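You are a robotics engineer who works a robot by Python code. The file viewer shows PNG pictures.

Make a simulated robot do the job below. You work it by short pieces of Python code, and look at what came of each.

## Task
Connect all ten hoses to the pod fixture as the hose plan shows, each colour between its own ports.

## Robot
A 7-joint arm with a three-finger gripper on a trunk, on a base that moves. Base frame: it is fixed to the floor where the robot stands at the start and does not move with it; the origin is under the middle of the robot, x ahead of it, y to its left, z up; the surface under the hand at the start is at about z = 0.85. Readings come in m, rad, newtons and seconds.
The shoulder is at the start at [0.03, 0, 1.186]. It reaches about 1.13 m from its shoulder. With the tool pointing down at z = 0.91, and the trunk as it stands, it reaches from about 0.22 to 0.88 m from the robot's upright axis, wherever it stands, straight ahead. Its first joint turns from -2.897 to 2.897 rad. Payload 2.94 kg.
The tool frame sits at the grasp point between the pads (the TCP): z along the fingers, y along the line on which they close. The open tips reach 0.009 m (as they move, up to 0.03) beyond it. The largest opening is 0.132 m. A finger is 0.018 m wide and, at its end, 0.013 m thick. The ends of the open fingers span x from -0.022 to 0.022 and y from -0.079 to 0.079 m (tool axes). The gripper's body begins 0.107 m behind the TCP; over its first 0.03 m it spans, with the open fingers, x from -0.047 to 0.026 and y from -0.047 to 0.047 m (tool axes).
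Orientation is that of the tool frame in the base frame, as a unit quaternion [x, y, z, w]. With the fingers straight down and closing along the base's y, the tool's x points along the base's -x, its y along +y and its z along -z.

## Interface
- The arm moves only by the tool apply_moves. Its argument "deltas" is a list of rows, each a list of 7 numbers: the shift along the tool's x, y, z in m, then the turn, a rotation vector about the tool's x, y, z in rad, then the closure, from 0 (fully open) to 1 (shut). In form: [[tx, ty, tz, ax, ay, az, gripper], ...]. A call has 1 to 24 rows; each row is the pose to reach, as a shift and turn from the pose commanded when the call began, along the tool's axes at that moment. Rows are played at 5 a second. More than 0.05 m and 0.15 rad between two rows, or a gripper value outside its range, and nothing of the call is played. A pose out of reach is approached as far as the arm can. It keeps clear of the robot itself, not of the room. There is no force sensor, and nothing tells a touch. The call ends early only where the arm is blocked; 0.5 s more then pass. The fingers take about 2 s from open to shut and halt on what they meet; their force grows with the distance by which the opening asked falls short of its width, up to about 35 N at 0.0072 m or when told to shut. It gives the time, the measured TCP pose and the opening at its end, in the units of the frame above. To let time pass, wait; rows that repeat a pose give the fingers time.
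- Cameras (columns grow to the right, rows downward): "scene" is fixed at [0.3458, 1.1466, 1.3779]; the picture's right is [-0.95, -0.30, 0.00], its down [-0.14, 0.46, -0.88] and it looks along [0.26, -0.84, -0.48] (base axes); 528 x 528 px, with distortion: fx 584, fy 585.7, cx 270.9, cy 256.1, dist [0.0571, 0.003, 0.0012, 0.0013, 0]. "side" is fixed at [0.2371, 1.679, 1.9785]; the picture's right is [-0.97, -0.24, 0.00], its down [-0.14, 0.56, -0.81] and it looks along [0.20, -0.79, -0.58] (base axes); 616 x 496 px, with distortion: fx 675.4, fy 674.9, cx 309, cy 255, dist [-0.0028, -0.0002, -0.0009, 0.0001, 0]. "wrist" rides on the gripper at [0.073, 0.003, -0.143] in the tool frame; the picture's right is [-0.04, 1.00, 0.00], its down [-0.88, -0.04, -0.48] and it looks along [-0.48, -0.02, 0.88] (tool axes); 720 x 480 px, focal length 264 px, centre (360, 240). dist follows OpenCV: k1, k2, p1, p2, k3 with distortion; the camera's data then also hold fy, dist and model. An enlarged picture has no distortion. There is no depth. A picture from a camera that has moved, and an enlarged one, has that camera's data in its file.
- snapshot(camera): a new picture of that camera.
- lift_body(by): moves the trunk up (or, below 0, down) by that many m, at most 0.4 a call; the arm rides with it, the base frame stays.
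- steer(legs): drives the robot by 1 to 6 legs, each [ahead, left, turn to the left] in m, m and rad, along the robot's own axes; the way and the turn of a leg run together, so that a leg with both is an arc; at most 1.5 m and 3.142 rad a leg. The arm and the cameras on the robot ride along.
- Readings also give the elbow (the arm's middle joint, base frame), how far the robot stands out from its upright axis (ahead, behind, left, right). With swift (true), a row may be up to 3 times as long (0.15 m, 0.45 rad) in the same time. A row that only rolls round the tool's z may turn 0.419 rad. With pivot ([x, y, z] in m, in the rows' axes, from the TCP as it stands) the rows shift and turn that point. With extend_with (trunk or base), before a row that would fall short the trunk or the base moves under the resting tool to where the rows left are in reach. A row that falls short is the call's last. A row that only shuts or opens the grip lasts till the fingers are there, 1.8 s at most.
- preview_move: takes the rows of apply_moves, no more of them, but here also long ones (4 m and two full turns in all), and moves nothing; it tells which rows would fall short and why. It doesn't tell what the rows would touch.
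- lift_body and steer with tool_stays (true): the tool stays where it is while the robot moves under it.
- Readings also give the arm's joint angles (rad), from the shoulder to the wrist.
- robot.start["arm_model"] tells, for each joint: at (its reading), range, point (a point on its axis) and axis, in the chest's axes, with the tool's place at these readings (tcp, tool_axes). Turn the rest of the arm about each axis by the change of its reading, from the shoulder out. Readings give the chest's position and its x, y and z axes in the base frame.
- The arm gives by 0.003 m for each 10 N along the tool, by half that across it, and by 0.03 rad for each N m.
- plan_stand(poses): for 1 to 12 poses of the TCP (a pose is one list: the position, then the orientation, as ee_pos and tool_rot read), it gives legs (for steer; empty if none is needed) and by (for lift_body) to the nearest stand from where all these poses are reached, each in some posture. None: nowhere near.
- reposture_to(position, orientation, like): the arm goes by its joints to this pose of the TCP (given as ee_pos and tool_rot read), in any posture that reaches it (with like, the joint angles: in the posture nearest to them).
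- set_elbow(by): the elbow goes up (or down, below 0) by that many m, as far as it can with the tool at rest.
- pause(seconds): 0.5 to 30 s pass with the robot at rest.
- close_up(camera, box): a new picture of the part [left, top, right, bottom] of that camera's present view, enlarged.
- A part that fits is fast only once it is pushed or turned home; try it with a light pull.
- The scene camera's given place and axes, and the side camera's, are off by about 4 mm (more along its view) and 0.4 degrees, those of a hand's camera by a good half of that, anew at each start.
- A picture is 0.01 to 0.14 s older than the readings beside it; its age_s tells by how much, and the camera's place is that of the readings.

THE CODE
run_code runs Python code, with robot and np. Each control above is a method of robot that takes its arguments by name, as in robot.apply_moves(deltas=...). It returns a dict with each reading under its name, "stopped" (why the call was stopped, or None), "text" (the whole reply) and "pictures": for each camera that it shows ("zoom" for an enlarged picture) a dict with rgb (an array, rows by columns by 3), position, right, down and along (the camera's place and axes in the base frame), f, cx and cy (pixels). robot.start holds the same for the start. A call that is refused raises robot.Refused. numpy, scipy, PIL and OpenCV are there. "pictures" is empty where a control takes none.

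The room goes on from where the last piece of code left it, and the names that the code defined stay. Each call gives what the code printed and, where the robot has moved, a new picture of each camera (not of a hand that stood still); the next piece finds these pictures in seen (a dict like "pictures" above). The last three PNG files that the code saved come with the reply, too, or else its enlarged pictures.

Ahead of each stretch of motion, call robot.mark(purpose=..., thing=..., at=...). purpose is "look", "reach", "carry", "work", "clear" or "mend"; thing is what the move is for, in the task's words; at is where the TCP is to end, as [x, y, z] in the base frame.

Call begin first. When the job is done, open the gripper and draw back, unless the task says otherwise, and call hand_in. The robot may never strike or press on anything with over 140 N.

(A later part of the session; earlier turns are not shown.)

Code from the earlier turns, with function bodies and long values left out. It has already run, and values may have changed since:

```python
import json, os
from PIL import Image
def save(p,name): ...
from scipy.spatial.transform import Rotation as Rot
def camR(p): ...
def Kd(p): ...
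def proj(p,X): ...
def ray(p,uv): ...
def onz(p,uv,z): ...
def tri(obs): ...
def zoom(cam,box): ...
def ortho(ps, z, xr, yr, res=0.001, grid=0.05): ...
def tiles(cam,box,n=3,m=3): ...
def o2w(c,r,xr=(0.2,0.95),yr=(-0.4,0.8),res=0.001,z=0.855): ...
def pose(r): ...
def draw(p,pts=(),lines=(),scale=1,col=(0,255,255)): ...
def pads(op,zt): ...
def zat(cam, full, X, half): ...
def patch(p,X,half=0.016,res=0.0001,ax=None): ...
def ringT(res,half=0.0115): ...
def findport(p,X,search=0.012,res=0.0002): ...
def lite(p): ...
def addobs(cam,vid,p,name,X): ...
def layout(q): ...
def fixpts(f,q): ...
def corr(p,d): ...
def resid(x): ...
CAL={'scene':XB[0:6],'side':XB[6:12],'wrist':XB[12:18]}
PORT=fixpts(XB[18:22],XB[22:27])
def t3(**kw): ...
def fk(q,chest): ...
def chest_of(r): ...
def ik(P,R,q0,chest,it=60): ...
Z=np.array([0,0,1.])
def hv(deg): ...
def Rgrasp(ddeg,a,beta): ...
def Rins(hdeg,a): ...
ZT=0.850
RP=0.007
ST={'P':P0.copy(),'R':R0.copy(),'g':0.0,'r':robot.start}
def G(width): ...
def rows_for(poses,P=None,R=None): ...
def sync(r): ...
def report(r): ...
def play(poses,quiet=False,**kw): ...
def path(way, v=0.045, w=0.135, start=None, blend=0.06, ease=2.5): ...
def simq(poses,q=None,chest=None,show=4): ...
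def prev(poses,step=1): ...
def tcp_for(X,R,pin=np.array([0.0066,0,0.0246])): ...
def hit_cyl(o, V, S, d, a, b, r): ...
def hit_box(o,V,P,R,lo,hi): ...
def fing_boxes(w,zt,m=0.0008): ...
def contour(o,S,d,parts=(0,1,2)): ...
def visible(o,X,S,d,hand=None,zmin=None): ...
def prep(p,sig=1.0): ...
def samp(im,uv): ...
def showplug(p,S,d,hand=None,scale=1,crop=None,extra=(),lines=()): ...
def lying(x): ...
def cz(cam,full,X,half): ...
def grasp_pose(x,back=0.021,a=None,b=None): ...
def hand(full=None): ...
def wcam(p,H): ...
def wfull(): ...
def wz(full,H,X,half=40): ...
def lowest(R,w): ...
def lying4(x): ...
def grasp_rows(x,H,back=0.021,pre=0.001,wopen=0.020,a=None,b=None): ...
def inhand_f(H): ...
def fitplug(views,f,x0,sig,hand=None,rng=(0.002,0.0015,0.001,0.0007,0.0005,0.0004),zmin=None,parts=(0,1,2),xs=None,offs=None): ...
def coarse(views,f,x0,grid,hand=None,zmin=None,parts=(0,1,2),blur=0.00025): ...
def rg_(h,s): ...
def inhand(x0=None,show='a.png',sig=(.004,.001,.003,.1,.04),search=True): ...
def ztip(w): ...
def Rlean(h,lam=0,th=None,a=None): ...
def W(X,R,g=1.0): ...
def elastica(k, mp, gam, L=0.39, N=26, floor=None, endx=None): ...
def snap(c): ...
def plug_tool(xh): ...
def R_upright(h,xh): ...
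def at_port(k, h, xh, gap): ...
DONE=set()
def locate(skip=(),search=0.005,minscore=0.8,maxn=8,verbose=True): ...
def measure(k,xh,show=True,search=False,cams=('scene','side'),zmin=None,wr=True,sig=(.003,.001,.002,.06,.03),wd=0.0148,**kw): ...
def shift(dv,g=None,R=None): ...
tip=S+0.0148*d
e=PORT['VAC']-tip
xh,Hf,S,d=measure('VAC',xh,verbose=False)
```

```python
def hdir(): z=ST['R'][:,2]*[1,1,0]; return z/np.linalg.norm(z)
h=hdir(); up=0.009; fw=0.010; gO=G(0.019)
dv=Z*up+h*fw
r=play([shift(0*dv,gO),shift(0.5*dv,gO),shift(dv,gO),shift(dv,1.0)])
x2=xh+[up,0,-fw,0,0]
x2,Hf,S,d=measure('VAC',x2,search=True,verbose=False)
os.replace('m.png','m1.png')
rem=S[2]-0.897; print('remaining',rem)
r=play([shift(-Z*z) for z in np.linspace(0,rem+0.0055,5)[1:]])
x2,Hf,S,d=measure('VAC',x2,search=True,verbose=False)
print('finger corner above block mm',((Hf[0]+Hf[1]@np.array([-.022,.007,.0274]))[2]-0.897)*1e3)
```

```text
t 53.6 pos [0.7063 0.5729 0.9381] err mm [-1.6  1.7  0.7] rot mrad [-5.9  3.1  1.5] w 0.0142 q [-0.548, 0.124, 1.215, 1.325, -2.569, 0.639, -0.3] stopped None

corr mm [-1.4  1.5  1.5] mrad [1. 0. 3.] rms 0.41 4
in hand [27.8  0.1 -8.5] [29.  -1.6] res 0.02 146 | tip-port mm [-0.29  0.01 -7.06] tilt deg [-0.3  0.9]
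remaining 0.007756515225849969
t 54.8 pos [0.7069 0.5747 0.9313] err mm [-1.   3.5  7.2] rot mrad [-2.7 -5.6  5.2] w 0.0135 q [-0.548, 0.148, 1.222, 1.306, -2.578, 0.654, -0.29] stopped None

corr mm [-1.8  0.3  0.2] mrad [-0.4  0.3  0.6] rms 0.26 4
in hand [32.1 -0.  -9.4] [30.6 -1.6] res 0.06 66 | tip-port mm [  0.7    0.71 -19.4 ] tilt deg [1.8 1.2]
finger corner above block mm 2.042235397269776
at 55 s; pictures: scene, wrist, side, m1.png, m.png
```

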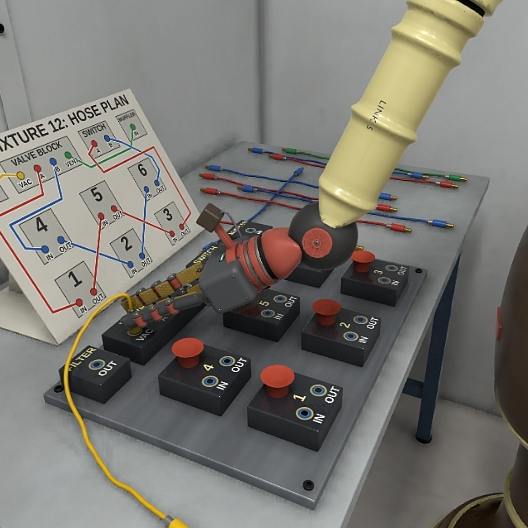

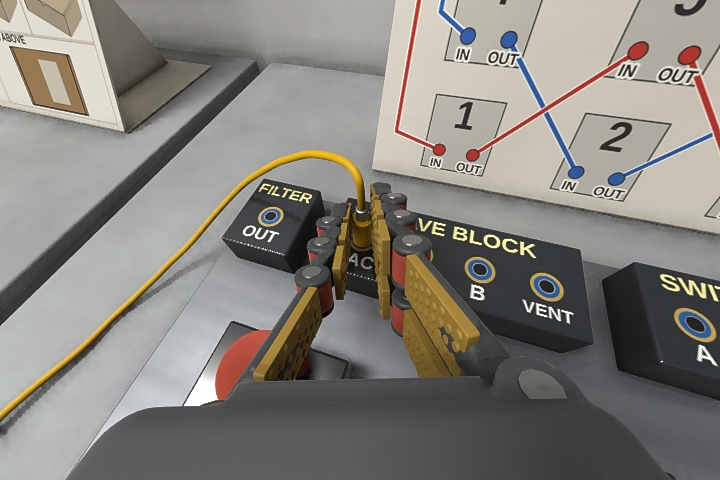

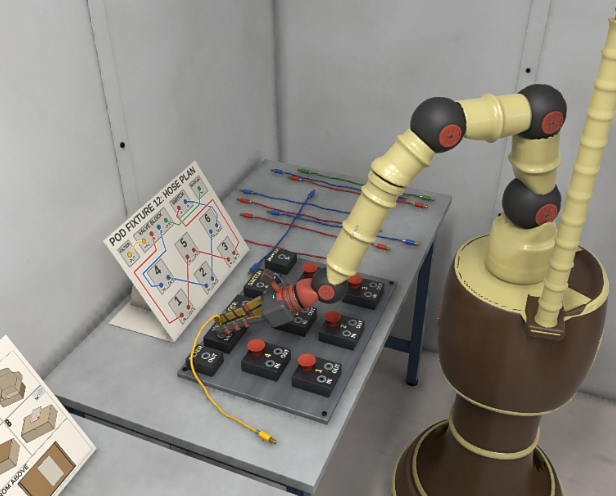

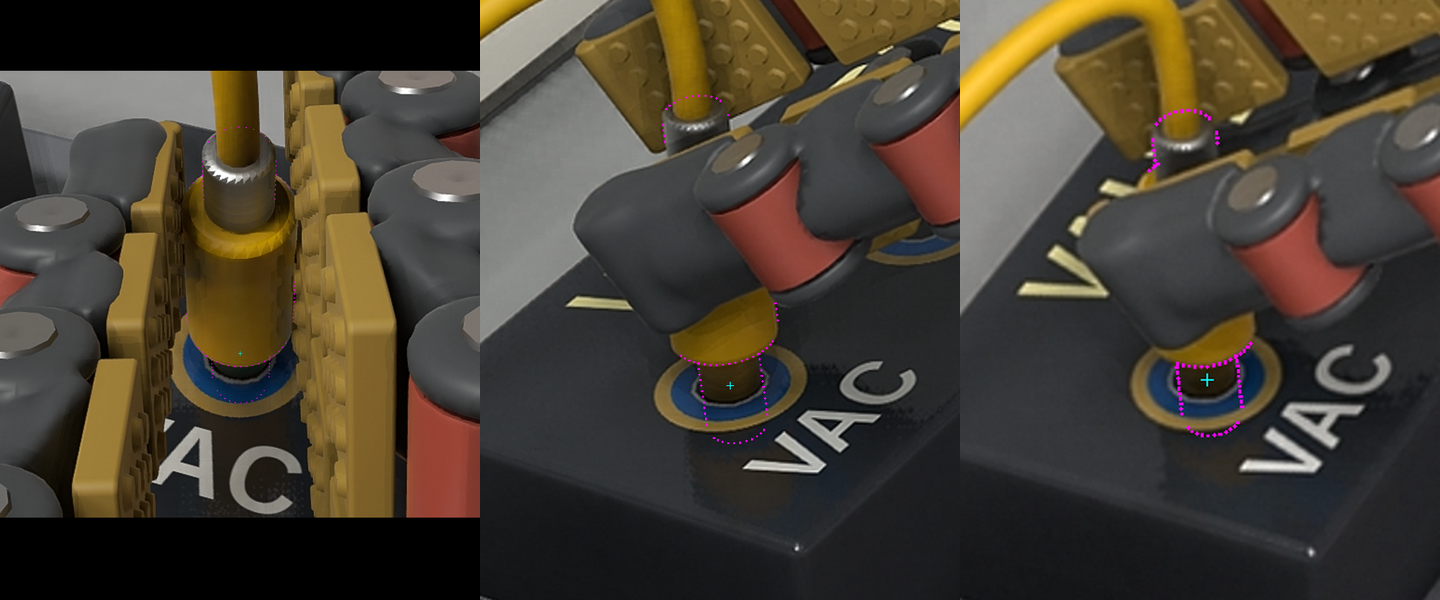

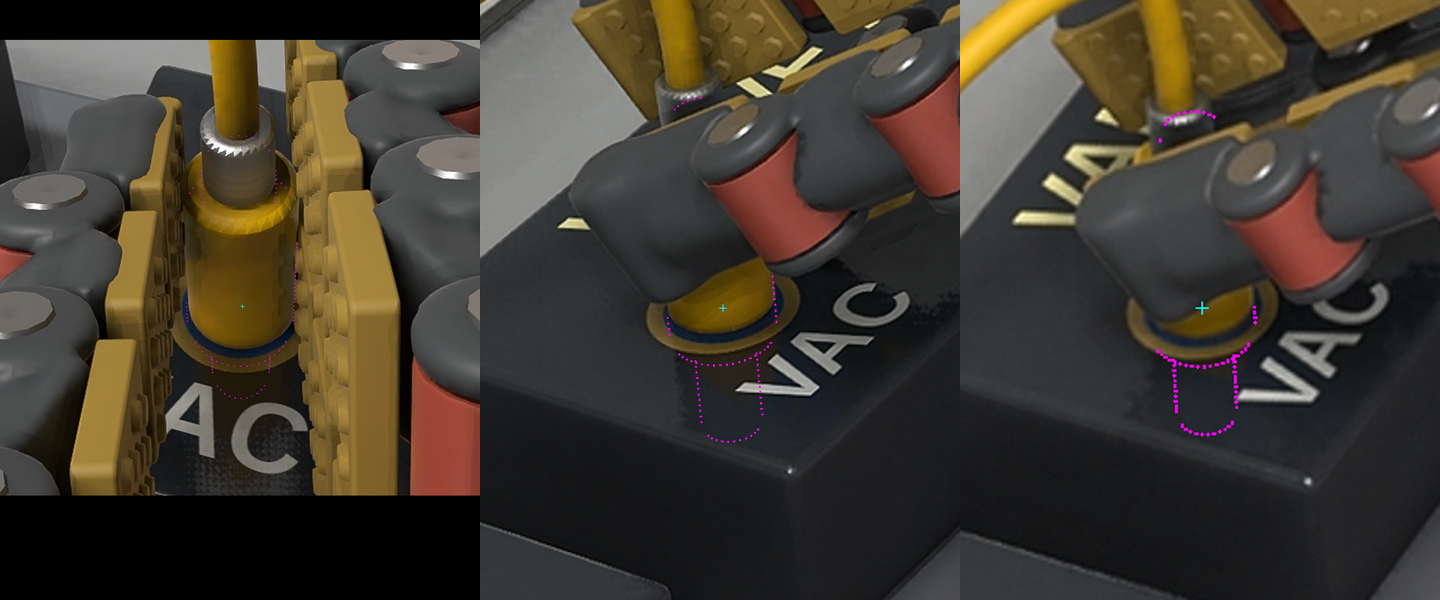

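```python
def depth(k,cams=('scene','side'),held=False,wrist=False,show='m.png',g0=0.0):
    views=[]; hd=None; X=PORT[k]+Z*0.02
    if held or wrist:
        Hf,f=locate(verbose=False); hd=(Hf[0],Hf[1],max(ST['r']['grip_width'],0.0148),0.0274)
        H=hand(); views.append(wcam(zat('wrist',wcam(f,H),X,40),Hf))
    for c in cams: views.append(cz(c,robot.snapshot(camera=c)['pictures'][c],X,44 if c=='scene' else 41))
    def F(x):
        d=np.array([x[3],x[4],-1.]); d/=np.linalg.norm(d); return PORT[k]+np.array([x[1],x[2],x[0]]),d
    x0=np.array([g0,-0.0001,0,0,0]); zmin=0.897+0.012
    xs=coarse(views,F,x0,[np.arange(-0.001,0.0045,0.0005),[0],[0],rg_(.02,.02),rg_(.02,.02)],hand=hd,zmin=zmin,parts=(0,2))
    x,e,n=fitplug(views,F,x0,[.003,.0002,.0002,.02,.02],hand=hd,xs=xs,rng=(0.0007,0.0005,0.0004),zmin=zmin,parts=(0,2))
    print(k,'shoulder gap mm %.2f'%(x[0]*1e3),'tilt',np.round(np.degrees(x[3:]),1),'res %.2f'%e,n)
    if show:
        ims=[]; S,d=F(x)
        for p in views:
            I=showplug(p,S,d,hand=hd,scale=2); u,v=proj(p,S-0.014*d)[0]*2; hh=0.032*p['f']/((S-p['position'])@p['along'])*2
            ims.append(np.array(I.crop((int(u-hh*.8),int(v-hh),int(u+hh*.8),int(v+hh))).resize((400,500),Image.LANCZOS)))
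        Image.fromarray(np.hstack(ims)).save(show)
    return x[0]
depth('VAC',held=True,show='m1.png')
r=play([shift(Z*0.004),shift(Z*0.0072)])
depth('VAC',held=True)
```

```text
corr mm [-1.8  0.3  0.2] mrad [-0.3  0.3  0.6] rms 0.26 4
VAC shoulder gap mm 0.49 tilt [-1.   0.1] res 0.02 68
t 55.9 pos [0.7073 0.5747 0.9316] err mm [-0.6  3.5  0.3] rot mrad [-6.2  5.8  1.4] w 0.0135 q [-0.546, 0.134, 1.22, 1.318, -2.578, 0.642, -0.29] stopped None

corr mm [-2.   0.4  1. ] mrad [0.5 0.1 1.8] rms 0.34 4
VAC shoulder gap mm 0.42 tilt [-1.5  0.1] res 0.06 67
at 56 s; pictures: scene, wrist, side, m1.png, m.png
```

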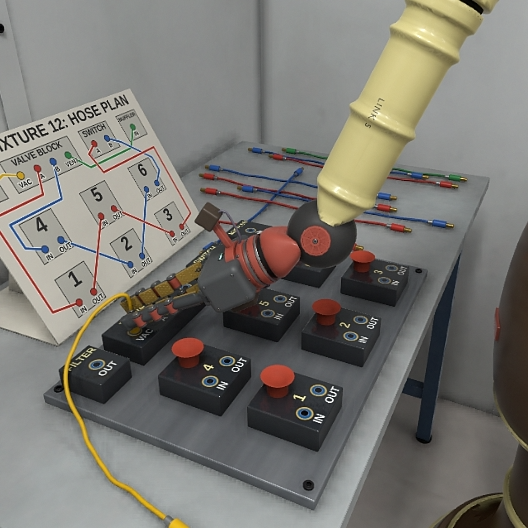

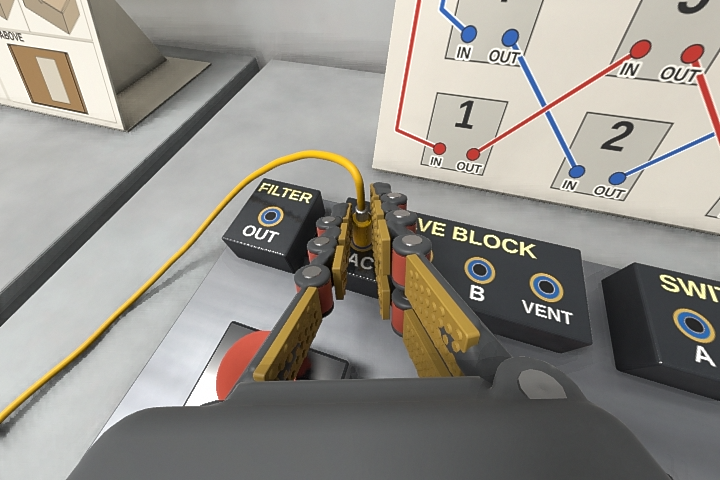

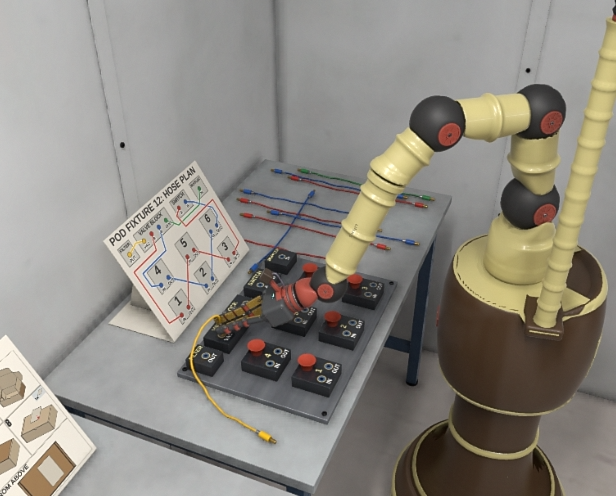

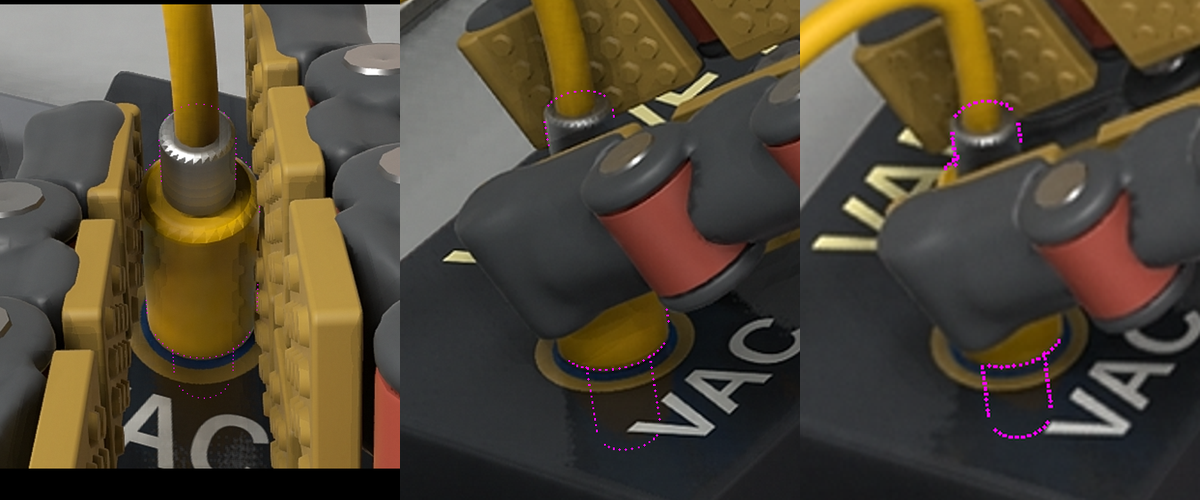

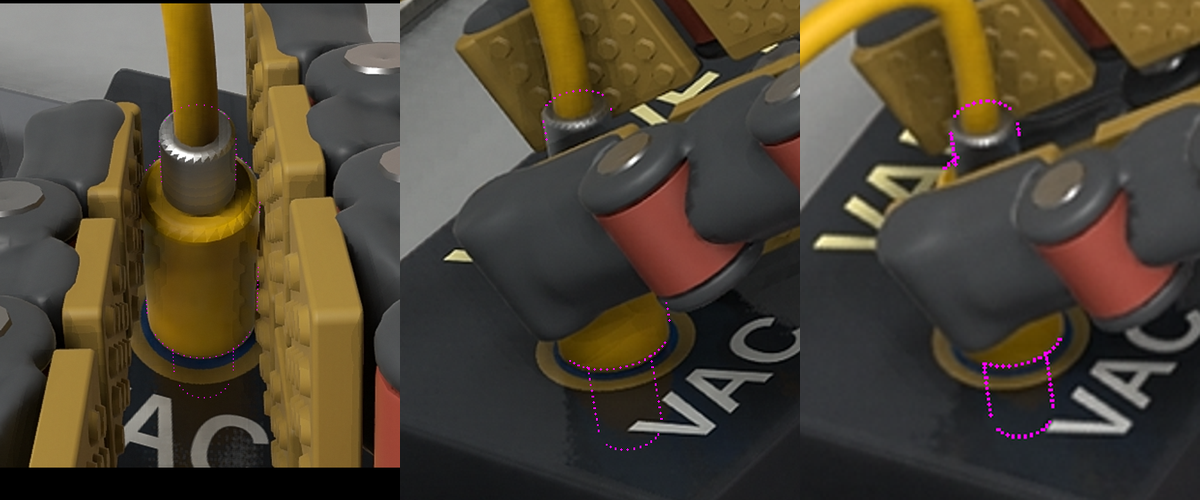

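```python
DONE.add('VAC')
def findlying(cam,uv,ddeg,show='a.png',half=41):
    full=robot.snapshot(camera=cam)['pictures'][cam]; X=onz(corr(full,CAL[cam]),uv,ZT+RP); v=cz(cam,full,X,half)
    x0=np.array([X[0],X[1],np.radians(ddeg)]); xs=coarse([v],lying,x0,[rg_(.006,.0015),rg_(.006,.0015),rg_(.3,.075)],blur=0.0007)
    x,e,n=fitplug([v],lying,xs,[.005,.005,.2]); print('plug',x[:2],np.degrees(x[2]).round(1),'res %.2f'%e,n)
    if show: showplug(v,*lying(x),scale=1).save(show)
    return x
xF=findlying('side',(265,437),140)
Pg,Rg=grasp_pose(xF,0.023)
Pc,Rc=ST['P'].copy(),ST['R'].copy()
way=[(Pc-Z*0.001-0.05*Rc[:,2]+Z*0.005,Rc,G(0.026)),W([0.58,0.62,1.06],Rlean(-5,35),G(0.026)),(Pg-0.13*Rg[:,2],Rg,G(0.026)),(Pg-0.04*Rg[:,2],Rg,G(0.026))]
ps=path(way); simq(ps); prev(ps)
```

```text
plug [0.5451 0.8106] 158.8 res 0.00 147
0 [0.7037 0.5704 0.934 ] [-0.54  0.13  1.23  1.32 -2.59  0.65 -0.28] 
4 [0.6313 0.5827 0.9994] [-0.65 -0.    0.96  1.63 -2.05  0.46 -0.64] 
8 [0.5684 0.6327 1.074 ] [-0.72  0.35  0.1   1.87 -0.5   0.61 -1.92] 
12 [0.6015 0.7249 1.032 ] [-0.68  0.82 -0.04  1.31  0.02  1.18 -2.2 ] 
16 [0.6238 0.8088 0.9786] [-0.64  1.39 -0.06  0.4   0.33  1.83 -2.05] ERR 0.013
19 [0.5849 0.8103 0.9157] [-0.67  1.34  0.07  0.48  0.34  1.71 -2.07] 
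would fall short: row 17, 18 (row 17: the arm is stretched; short by 0.025 m and 0.087 rad; another posture of the arm reaches the last pose; with extend_with the robot looks for a place from which the rows are in reach)
at 56 s; pictures: scene, wrist, side, a.png
```

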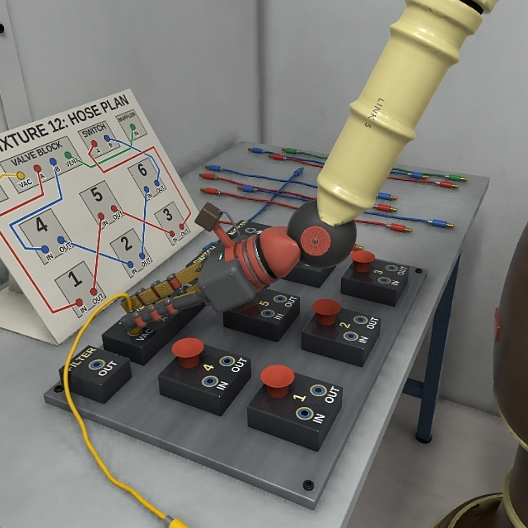

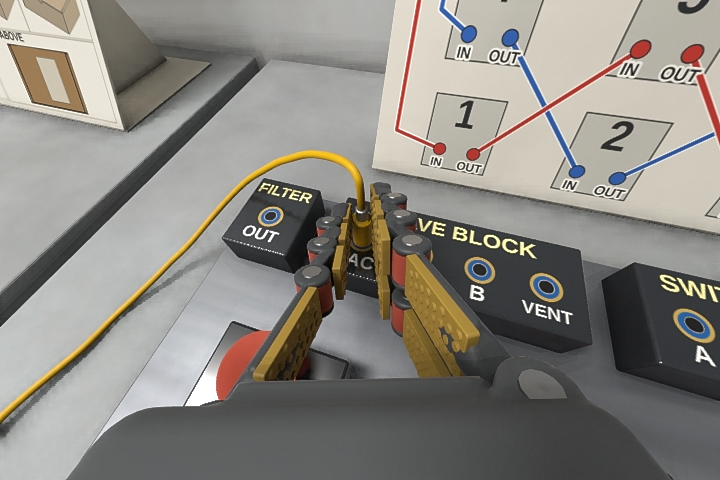

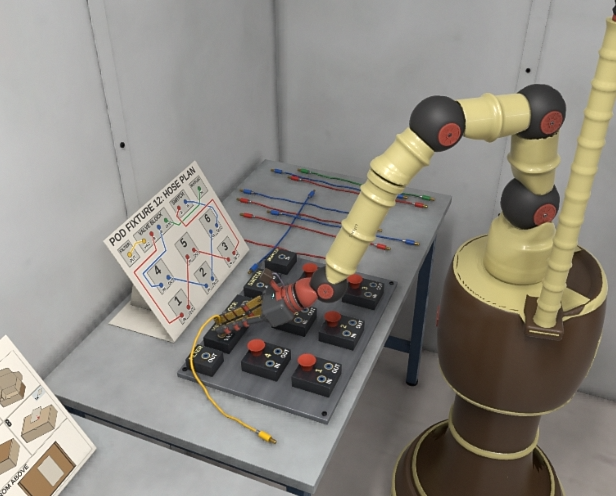

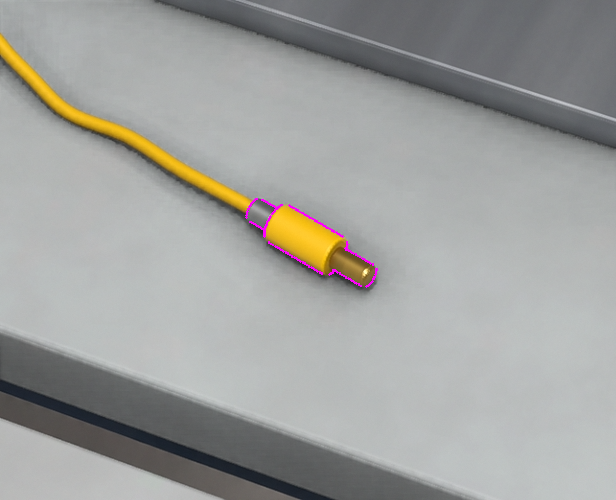

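```python
def resync(r):
    ST['r']=r; ST['P'],ST['R']=hand()
def release(back=0.05,w=0.024,unload=0.0013):
    Pc,Rc=ST['P']-Z*unload,ST['R'].copy(); return [(Pc,Rc,1.0),(Pc,Rc,G(w))],(Pc,Rc,G(w)),(Pc-back*Rc[:,2]+Z*0.004,Rc,G(w))
rows,st,wb=release()
e_=W([0.58,0.585,1.05],Rlean(0,25),G(0.026))
robot.mark(purpose='clear',thing='yellow plug in VAC',at=[float(v) for v in e_[0]])
r=play(rows+path([wb,e_],start=st,blend=0.03))
robot.mark(purpose='reach',thing='yellow hose, second plug',at=[float(v) for v in Pg])
r=robot.steer(legs=[[0.0,0.12,0.0]]); print(r['stopped'],r['robot x, y, heading']); resync(r)
ps=path([(Pg-0.11*Rg[:,2],Rg,G(0.026)),(Pg-0.04*Rg[:,2],Rg,G(0.026))]); simq(ps); prev(ps)
r=play(ps)
def preplug(x0,show='a.png',zfree=False):
    f,H=wfull(); vw=wz(f,H,lying(x0)[0]-0.01*lying(x0)[1]); hd=(H[0],H[1],ST['r']['grip_width'],0.029)
    xs=coarse([vw],lying,x0,[rg_(.004,.001),rg_(.004,.001),rg_(.08,.04)],hand=hd,blur=0.0005)
    x,e,n=fitplug([vw],lying,xs,[.005,.005,.2],hand=hd,rng=(0.001,0.0007,0.0005,0.0004))
    def L5(y):
        d=np.array([np.cos(y[2])*np.cos(y[4]),np.sin(y[2])*np.cos(y[4]),-np.sin(y[4])]); return np.array([y[0],y[1],ZT+RP+y[3]])+0.013*d,d
    y,e5,n5=fitplug([vw],L5,np.r_[x,0,0],[.005,.005,.2,.004,.15],hand=hd,rng=(0.001,0.0007,0.0005,0.0004))
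    print('plug',x[:2],np.degrees(x[2]).round(1),'res %.2f'%e,n,'moved mm',np.round((x-x0)[:2]*1e3,1),'| free fit dz %.1f mm, incline %.1f deg res %.2f'%(y[3]*1e3,np.degrees(y[4]),e5))
    if show: showplug(vw,*lying(x),hand=hd).save(show)
    return x,H
x,H=preplug(xF)
depth('VAC')
```

```text
t 59.9 pos [0.5592 0.5866 1.0685] err mm [-0.6  1.6  1.1] rot mrad [ 1.9 -2.9  0.6] w 0.0257 q [-0.726, 0.117, 0.365, 1.988, -1.15, 0.433, -1.398] stopped None
None [0.0323, 0.4007, -0.0]
0 [0.5597 0.7083 1.0667] [-0.71  0.15  0.34  1.98 -1.08  0.43 -1.46] 
4 [0.583  0.7462 1.0326] [-0.64  0.51  0.07  1.73 -0.22  0.75 -2.18] 
8 [0.6089 0.7884 0.9948] [-0.56  0.91 -0.04  1.25  0.13  1.31 -2.3 ] 
12 [0.5894 0.8104 0.9227] [-0.54  1.15 -0.04  1.06  0.28  1.49 -2.26] 
13 [0.5849 0.8103 0.9157] [-0.55  1.14 -0.04  1.07  0.28  1.47 -2.26] 
every row is in reach
t 65.4 pos [0.5859 0.8105 0.9148] err mm [ 1.   0.2 -0.9] rot mrad [ 1.2 -5.8 -1.4] w 0.0257 q [-0.552, 1.093, 0.012, 1.077, 0.279, 1.456, -2.26] stopped None
plug [0.5475 0.8103] 158.8 res 0.07 133 moved mm [ 2.3 -0.4] | free fit dz -1.3 mm, incline 0.3 deg res 0.01
VAC shoulder gap mm 0.71 tilt [-1. -0.] res 0.00 128
at 65 s; pictures: scene, wrist, side, a.png, m.png
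```

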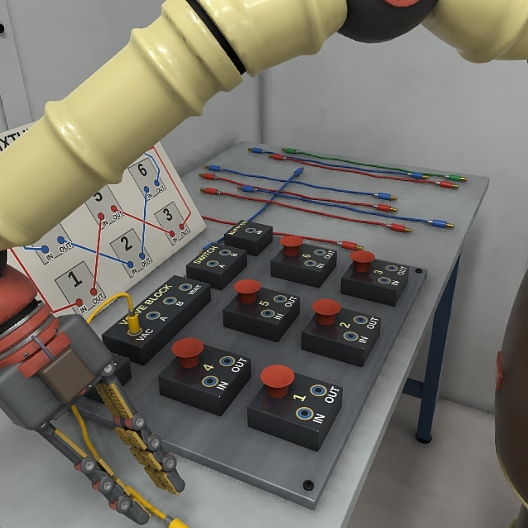

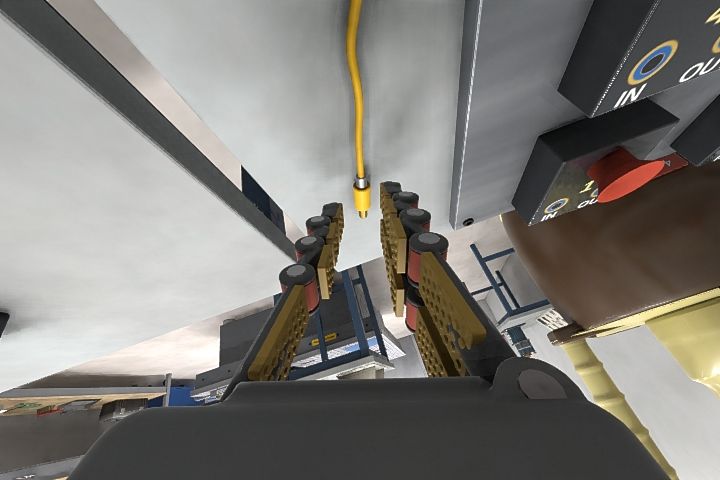

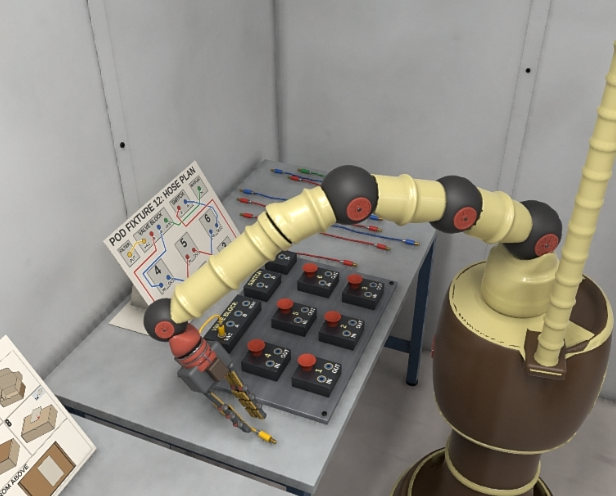

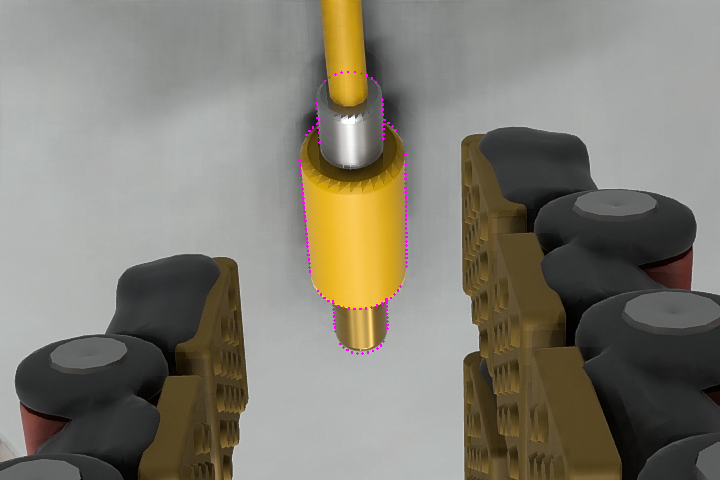

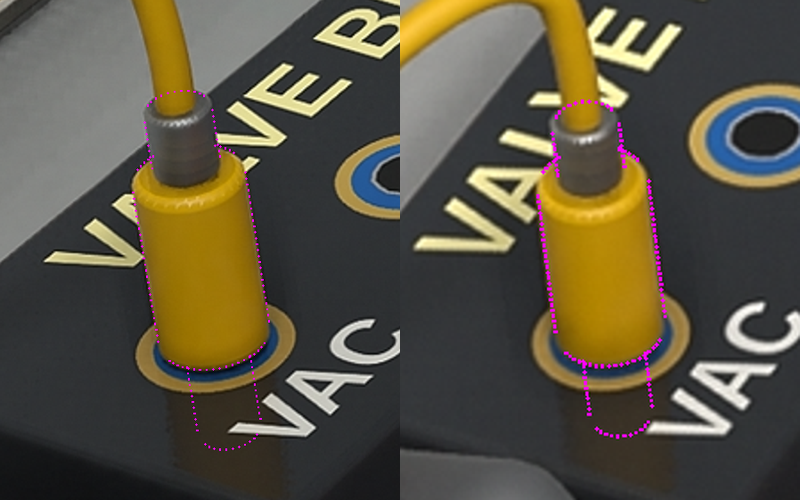

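```python
def preplug(x0,show='a.png'):
    f,H=wfull(); vw=wz(f,H,lying(x0)[0]-0.01*lying(x0)[1]); hd=(H[0],H[1],ST['r']['grip_width'],0.029)
    xs=coarse([vw],lying,x0,[rg_(.004,.001),rg_(.004,.001),rg_(.08,.04)],hand=hd,blur=0.0005)
    x,e,n=fitplug([vw],lying,xs,[.005,.005,.2],hand=hd,rng=(0.001,0.0007,0.0005,0.0004))
    y,e5,n5=fitplug([vw],L5,np.r_[x,-0.0005,0],[.005,.005,.2,.003,.1],hand=hd,rng=(0.001,0.0007,0.0005,0.0004))
    print('plug',y[:2],np.degrees(y[2]).round(1),'moved mm',np.round((y[:2]-x0[:2])*1e3,1),'dz %.1f mm, incline %.1f deg res %.2f'%(y[3]*1e3,np.degrees(y[4]),e5),n5)
    if show: showplug(vw,*L5(y),hand=hd).save(show)
    return y,H
def L5(y):
    d=np.array([np.cos(y[2])*np.cos(y[4]),np.sin(y[2])*np.cos(y[4]),-np.sin(y[4])]); return np.array([y[0],y[1],ZT+RP+y[3]])+0.013*d,d
def grasp_rows(y,H,back=0.022,pre=0.001,wopen=0.020,a=None,b=None):
    Pg,Rg=grasp_pose(y[:3],back,a,b); off=ST['P']-H[0]+Z*y[3]
    up=ZT+0.0002-(Pg[2]+lowest(Rg,wopen))
    P1=Pg+off+Z*up; P2=Pg+off-Z*pre
    ps=path([(P1-0.015*Rg[:,2],Rg,G(wopen)),(P1,Rg,G(wopen))],v=0.016,blend=0.01,ease=1.5)
    return ps+[(P2,Rg,G(0.012)),(P2,Rg,1.0)]
y,H=preplug(xF,show=None)
r=play(grasp_rows(y,H))
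xh,H,vw=inhand(np.array([0.022,-0.0003,0.001,np.radians(29.5),0]))
```

```text
plug [0.5458 0.8106] 158.9 moved mm [ 0.7 -0. ] dz -1.3 mm, incline 0.3 deg res 0.02 132
t 66.9 pos [0.5638 0.811  0.8828] err mm [1.1 0.9 2.8] rot mrad [-1.8  3.8  2.1] w 0.0139 q [-0.565, 1.089, 0.052, 1.122, 0.291, 1.386, -2.272] stopped None
in hand mm [21.32 -0.24  0.73] deg [30.1  0.3] res 0.059 87 sd [0.9 0.  0.8 9.3 2.3]
at 67 s; pictures: scene, wrist, side, a.png
```

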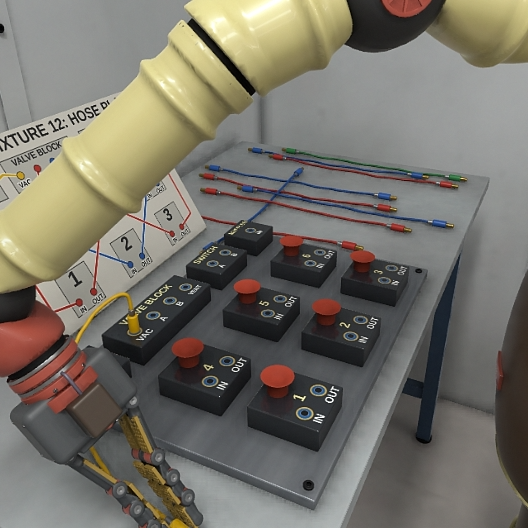

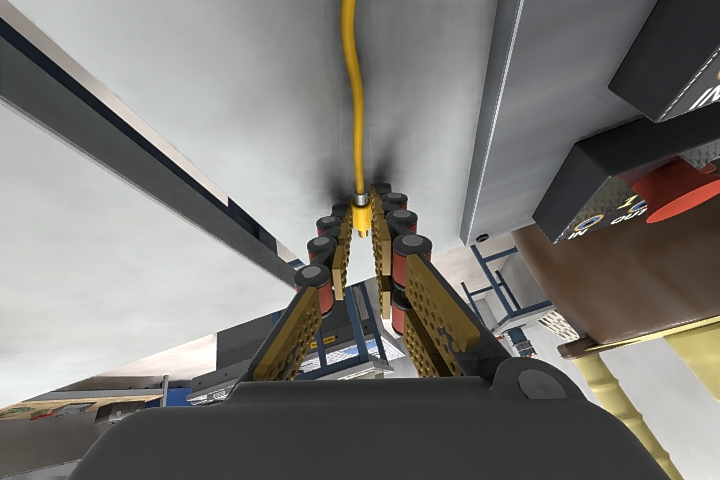

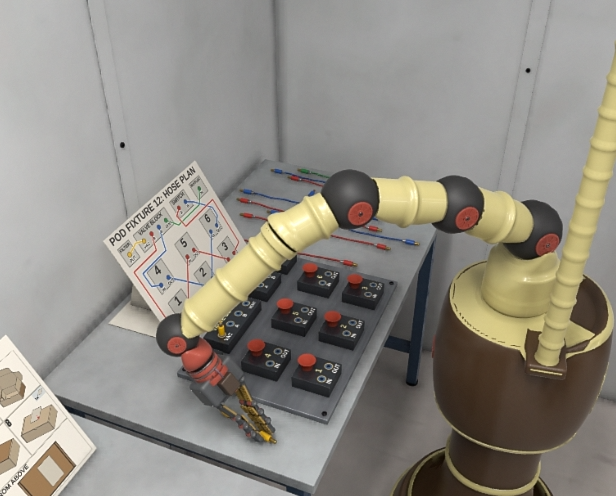

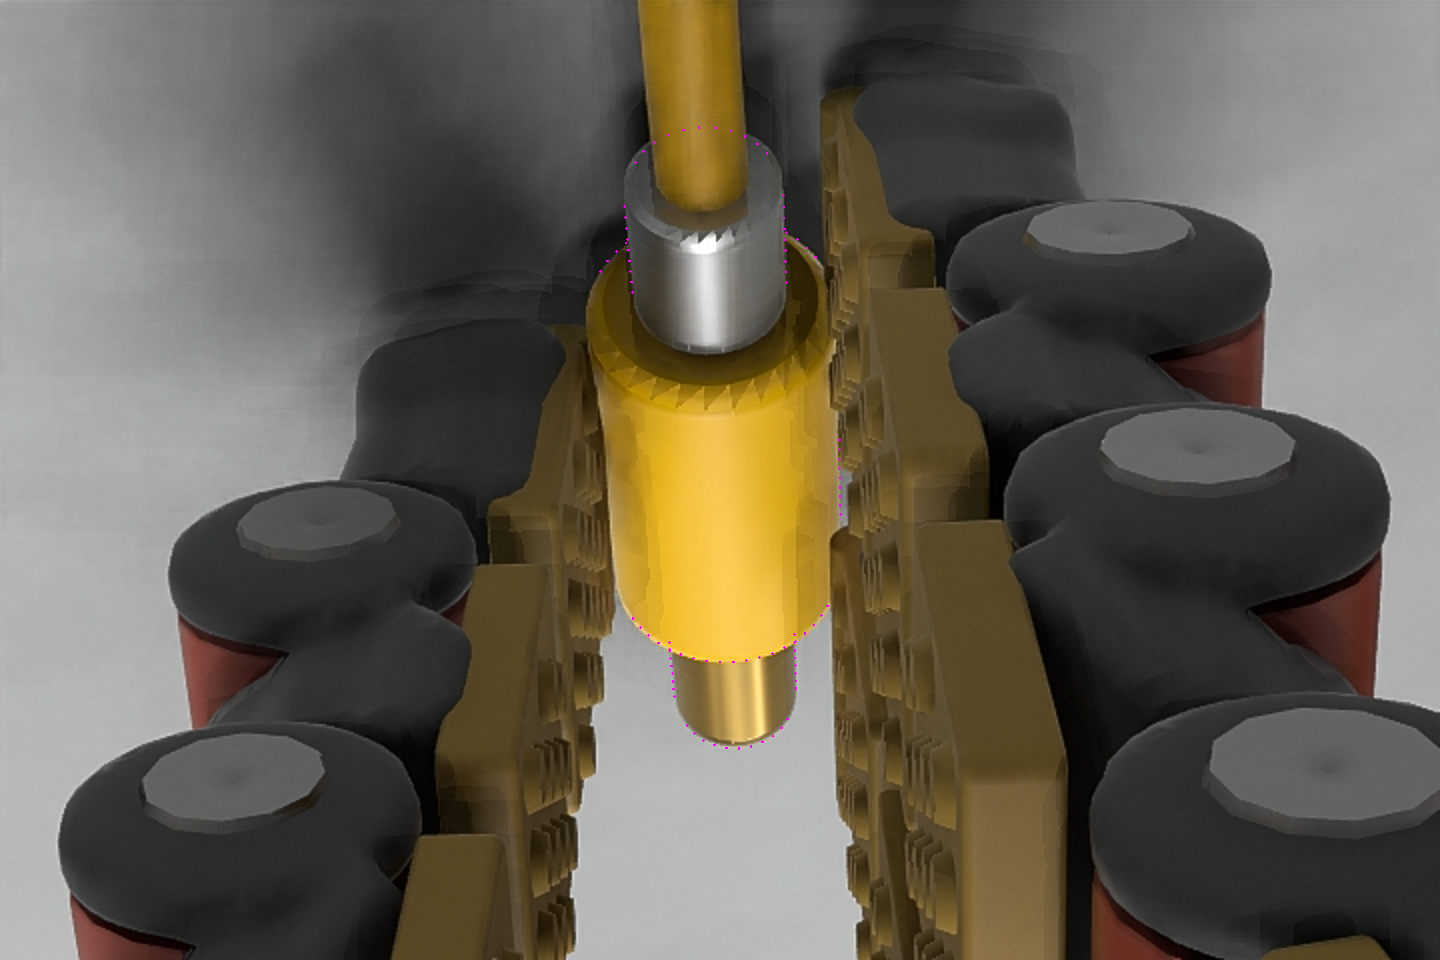

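```python
def hoverway(k,h,xh,gap=0.010):
    Ph,Rh,_=at_port(k,h,xh,gap); return [(Ph+OFF+Z*0.03,Rh,1),(Ph+OFF,Rh,1)]
OFF=np.array([0.0015,-0.0008,-0.001])   # usual difference between commanded and true pose
hw=hoverway('F',-15,xh)
robot.mark(purpose='carry',thing='yellow hose to FILTER OUT',at=[float(v) for v in hw[-1][0]])
ps=path([shift([0,0,0.04]),W([0.61,0.78,0.98],Rlean(-18,55)),W([0.70,0.695,1.0],Rlean(-15,18,0))]+hw,blend=0.03,v=0.035); simq(ps); prev(ps)
r=play(ps)
xh,Hf,S,d=measure('F',xh)
```

```text
0 [0.5627 0.8101 0.8868] [-0.56  1.09  0.05  1.12  0.29  1.39 -2.27] 
4 [0.5829 0.7959 0.9642] [-0.6   0.79  0.08  1.37  0.12  1.1  -2.24] 
8 [0.6253 0.7578 1.0081] [-0.66  0.55  0.16  1.63 -0.39  0.69 -1.91] 
12 [0.6845 0.6933 1.0074] [-0.67  0.44  0.39  1.69 -1.45  0.65 -1.  ] 
16 [0.7084 0.6598 0.9494] [-0.64  0.48  0.63  1.62 -1.98  0.83 -0.43] 
every row is in reach
t 70.8 pos [0.7087 0.6596 0.9492] err mm [ 0.3 -0.2 -0.2] rot mrad [0.1 4.2 0.6] w 0.0139 q [-0.644, 0.468, 0.649, 1.606, -1.969, 0.826, -0.438] stopped None
F [ 1.6 -1.8] 0.61; VA [ 1.4 -1.2] 0.97; VB [ 1.4 -1.1] 0.96; VENT [ 1.3 -0.9] 0.96; SA [ 1.1 -0.8] 0.96; 
corr mm [-1.6  1.3  0. ] mrad [-0.8  0.5  1.4] rms 0.35 4
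in hand [21.6 -0.2  1.2] [29.3  0.7] res 0.01 207 | tip-port mm [-1.07  0.35  8.14] tilt deg [-1.2 -0.2]
at 71 s; pictures: scene, wrist, side, m.png
```

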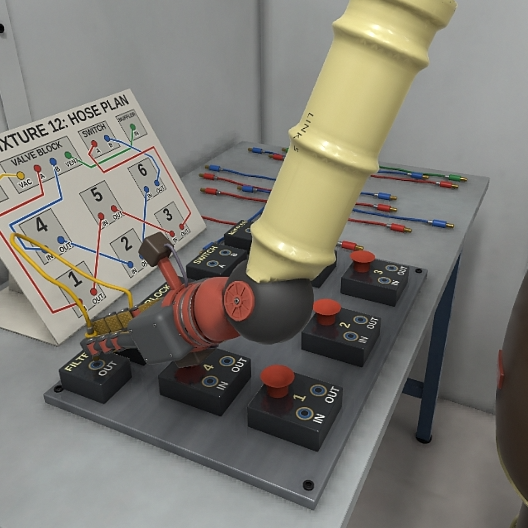

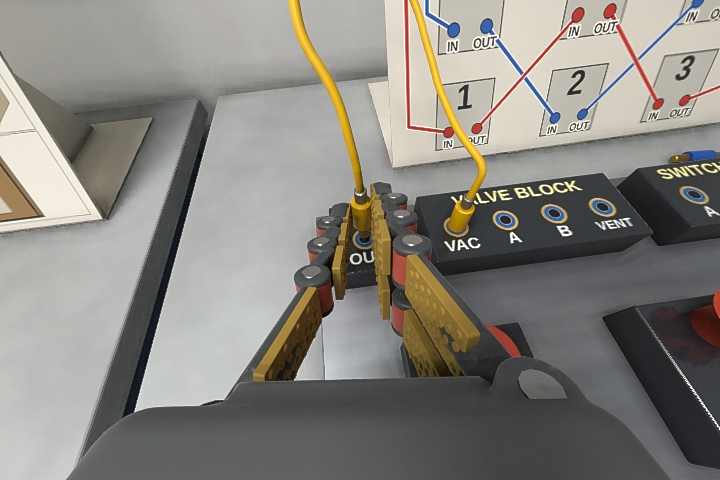

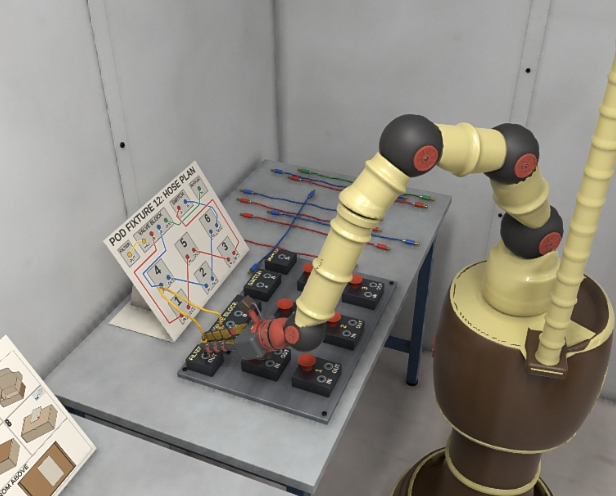

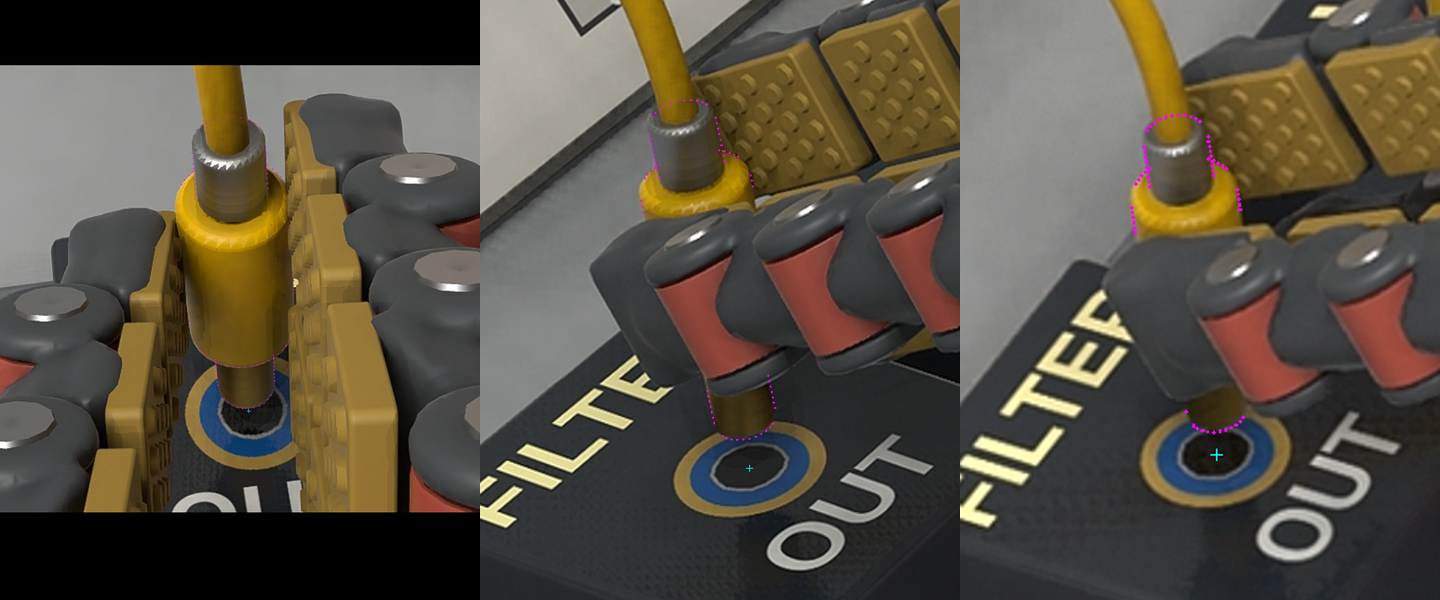

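```python
def corner(Hf): return (Hf[0]+Hf[1]@np.array([-.022,.007,.0274]))[2]-0.897
def aligned(k,Hf,S,d):
    # commanded pose that puts the tip on the mouth of port k, upright
    dR=Rot.from_rotvec(np.cross(d,-Z)).as_matrix(); tip=S+0.0148*d
    Pn=PORT[k]+np.array([-0.0001,0,0])+dR@(Hf[0]-tip); return ST['P']+(Pn-Hf[0]),dR@ST['R']
def insert1(k,xh,Hf,S,d,**kw):
    Pm,Rm=aligned(k,Hf,S,d); gap=(S+0.0148*d)[2]-0.897
    robot.mark(purpose='work',thing='push the plug into '+LONG[k],at=[float(v) for v in Pm-Z*0.008])
    zs=[z for z in(0.005,0.0025) if z<gap-0.001]+[0.0008,-0.002,-0.0055]
    play([(Pm+Z*z,Rm,1.0) for z in zs])
    xh,Hf,S,d=measure(k,xh,verbose=False,**kw); e=S+0.0148*d-PORT[k]
    if e[2]>-0.0014 or np.hypot(*e[:2])>0.0009: raise RuntimeError('not in yet')
    go=corner(Hf)-0.0012+0.0005
    play([shift(-Z*z) for z in np.linspace(0,go,4)[1:]])
    xh,Hf,S,d=measure(k,xh,verbose=False,**kw); e=S+0.0148*d-PORT[k]
    defl=e[2]-(ST['P']-Pm)[2]; print('deflection mm %.1f corner %.1f'%(defl*1e3,corner(Hf)*1e3))
    return xh,Hf,S,d,defl
def insert2(k,xh,Hf,S,d,defl,over=0.0065,fw=0.009,wO=0.019,cams=('scene','side'),pull=0.0013):
    rem=S[2]-0.897-0.0005; up=max(rem+0.0025-corner(Hf),0); h=hdir(); gO=G(wO); u=Z*defl; dv=Z*up+h*fw
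    play([shift(u,1.0),shift(u,gO),shift(u+0.5*dv,gO),shift(u+dv,gO),shift(u+dv,1.0)]+[shift(u+dv-Z*z,1.0) for z in np.linspace(0,rem+over,5)[1:]])
    g1=depth(k,held=True,show=None,cams=cams)
    play([shift(Z*over*0.6),shift(Z*(over+pull))])
    g2=depth(k,held=True,cams=cams); return g1,g2
LONG={'F':'FILTER OUT','VAC':'VALVE BLOCK VAC','VA':'VALVE BLOCK A','VB':'VALVE BLOCK B','VENT':'VALVE BLOCK VENT','SA':'SWITCH A','SB':'SWITCH B','M':'MUFFLER IN'}
for n in '123456': LONG[n+'I']='pod '+n+' IN'; LONG[n+'O']='pod '+n+' OUT'
res1=insert1('F',xh,Hf,S,d)
```

```text
t 72.4 pos [0.709  0.6594 0.9356] err mm [0.5 0.1 0.3] rot mrad [ 2.5 -1.5 -0.6] w 0.0139 q [-0.644, 0.51, 0.639, 1.609, -2.016, 0.859, -0.372] stopped None

corr mm [-0.8  0.7  0.5] mrad [-1.2  0.3 -0.2] rms 0.21 3
in hand [21.3 -0.2  1.2] [28.3  0.7] res 0.01 149 | tip-port mm [ 0.08 -0.49 -4.51] tilt deg [-0.8  0.4]
t 73.3 pos [0.7088 0.6602 0.9309] err mm [0.3 0.9 0.7] rot mrad [ 2.5 -1.5 -0.6] w 0.0139 q [-0.644, 0.518, 0.642, 1.602, -2.021, 0.862, -0.367] stopped None

corr mm [-1.   0.2  0.6] mrad [-1.4  0.3  0.1] rms 0.22 3
in hand [21.4 -0.2  1.3] [28.1  0.7] res 0.00 144 | tip-port mm [ 0.01 -0.5  -8.79] tilt deg [-0.9  0.4]
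deflection mm 1.8 corner 1.6
at 73 s; pictures: scene, wrist, side, m.png
```

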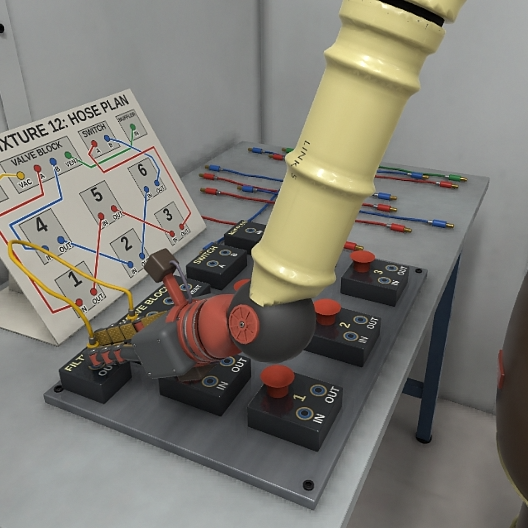

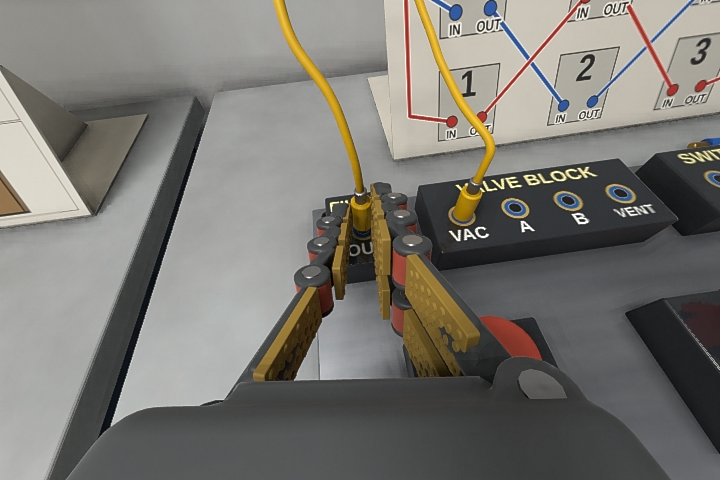

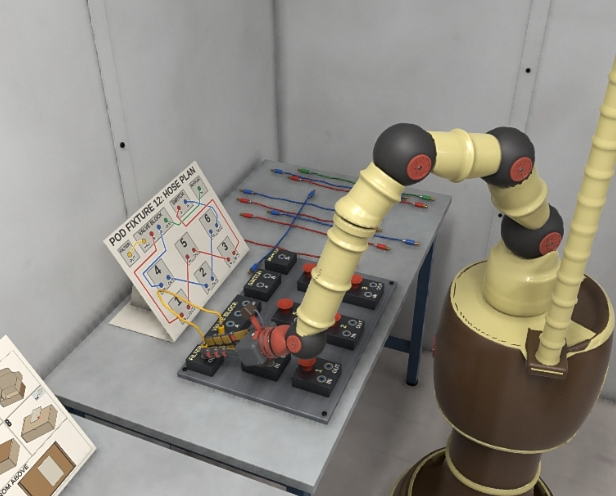

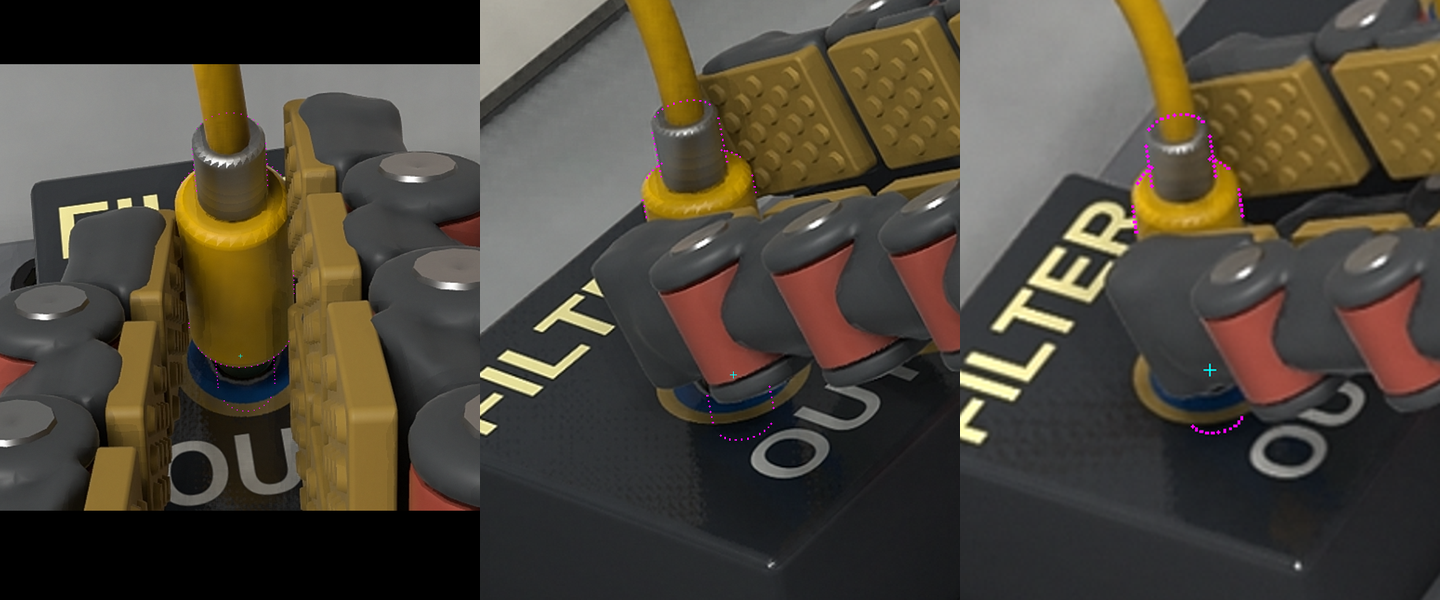

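```python
print(insert2('F',*res1))
```

```text
t 76.8 pos [0.7172 0.6579 0.9312] err mm [-0.   0.9  4.8] rot mrad [-3.3 -6.2 -3.9] w 0.0134 q [-0.634, 0.534, 0.637, 1.583, -2.021, 0.86, -0.38] stopped None

corr mm [-0.9 -0.   0.4] mrad [-0.7  0.2 -0.3] rms 0.17 3
F shoulder gap mm -0.11 tilt [-1.5  1.2] res 0.06 64
t 77.9 pos [0.7195 0.6576 0.9305] err mm [ 2.3  0.6 -3.7] rot mrad [-1.4 10.8  0.9] w 0.0134 q [-0.63, 0.52, 0.635, 1.595, -2.019, 0.845, -0.387] stopped None

corr mm [-2.  -0.6  0.8] mrad [-1.4  0.4 -0.8] rms 0.36 3
F shoulder gap mm 0.93 tilt [-1.2  0.1] res 0.07 55
(np.float64(-0.00010834049063977716), np.float64(0.000928556499514664))
at 78 s; pictures: scene, wrist, side, m.png
```

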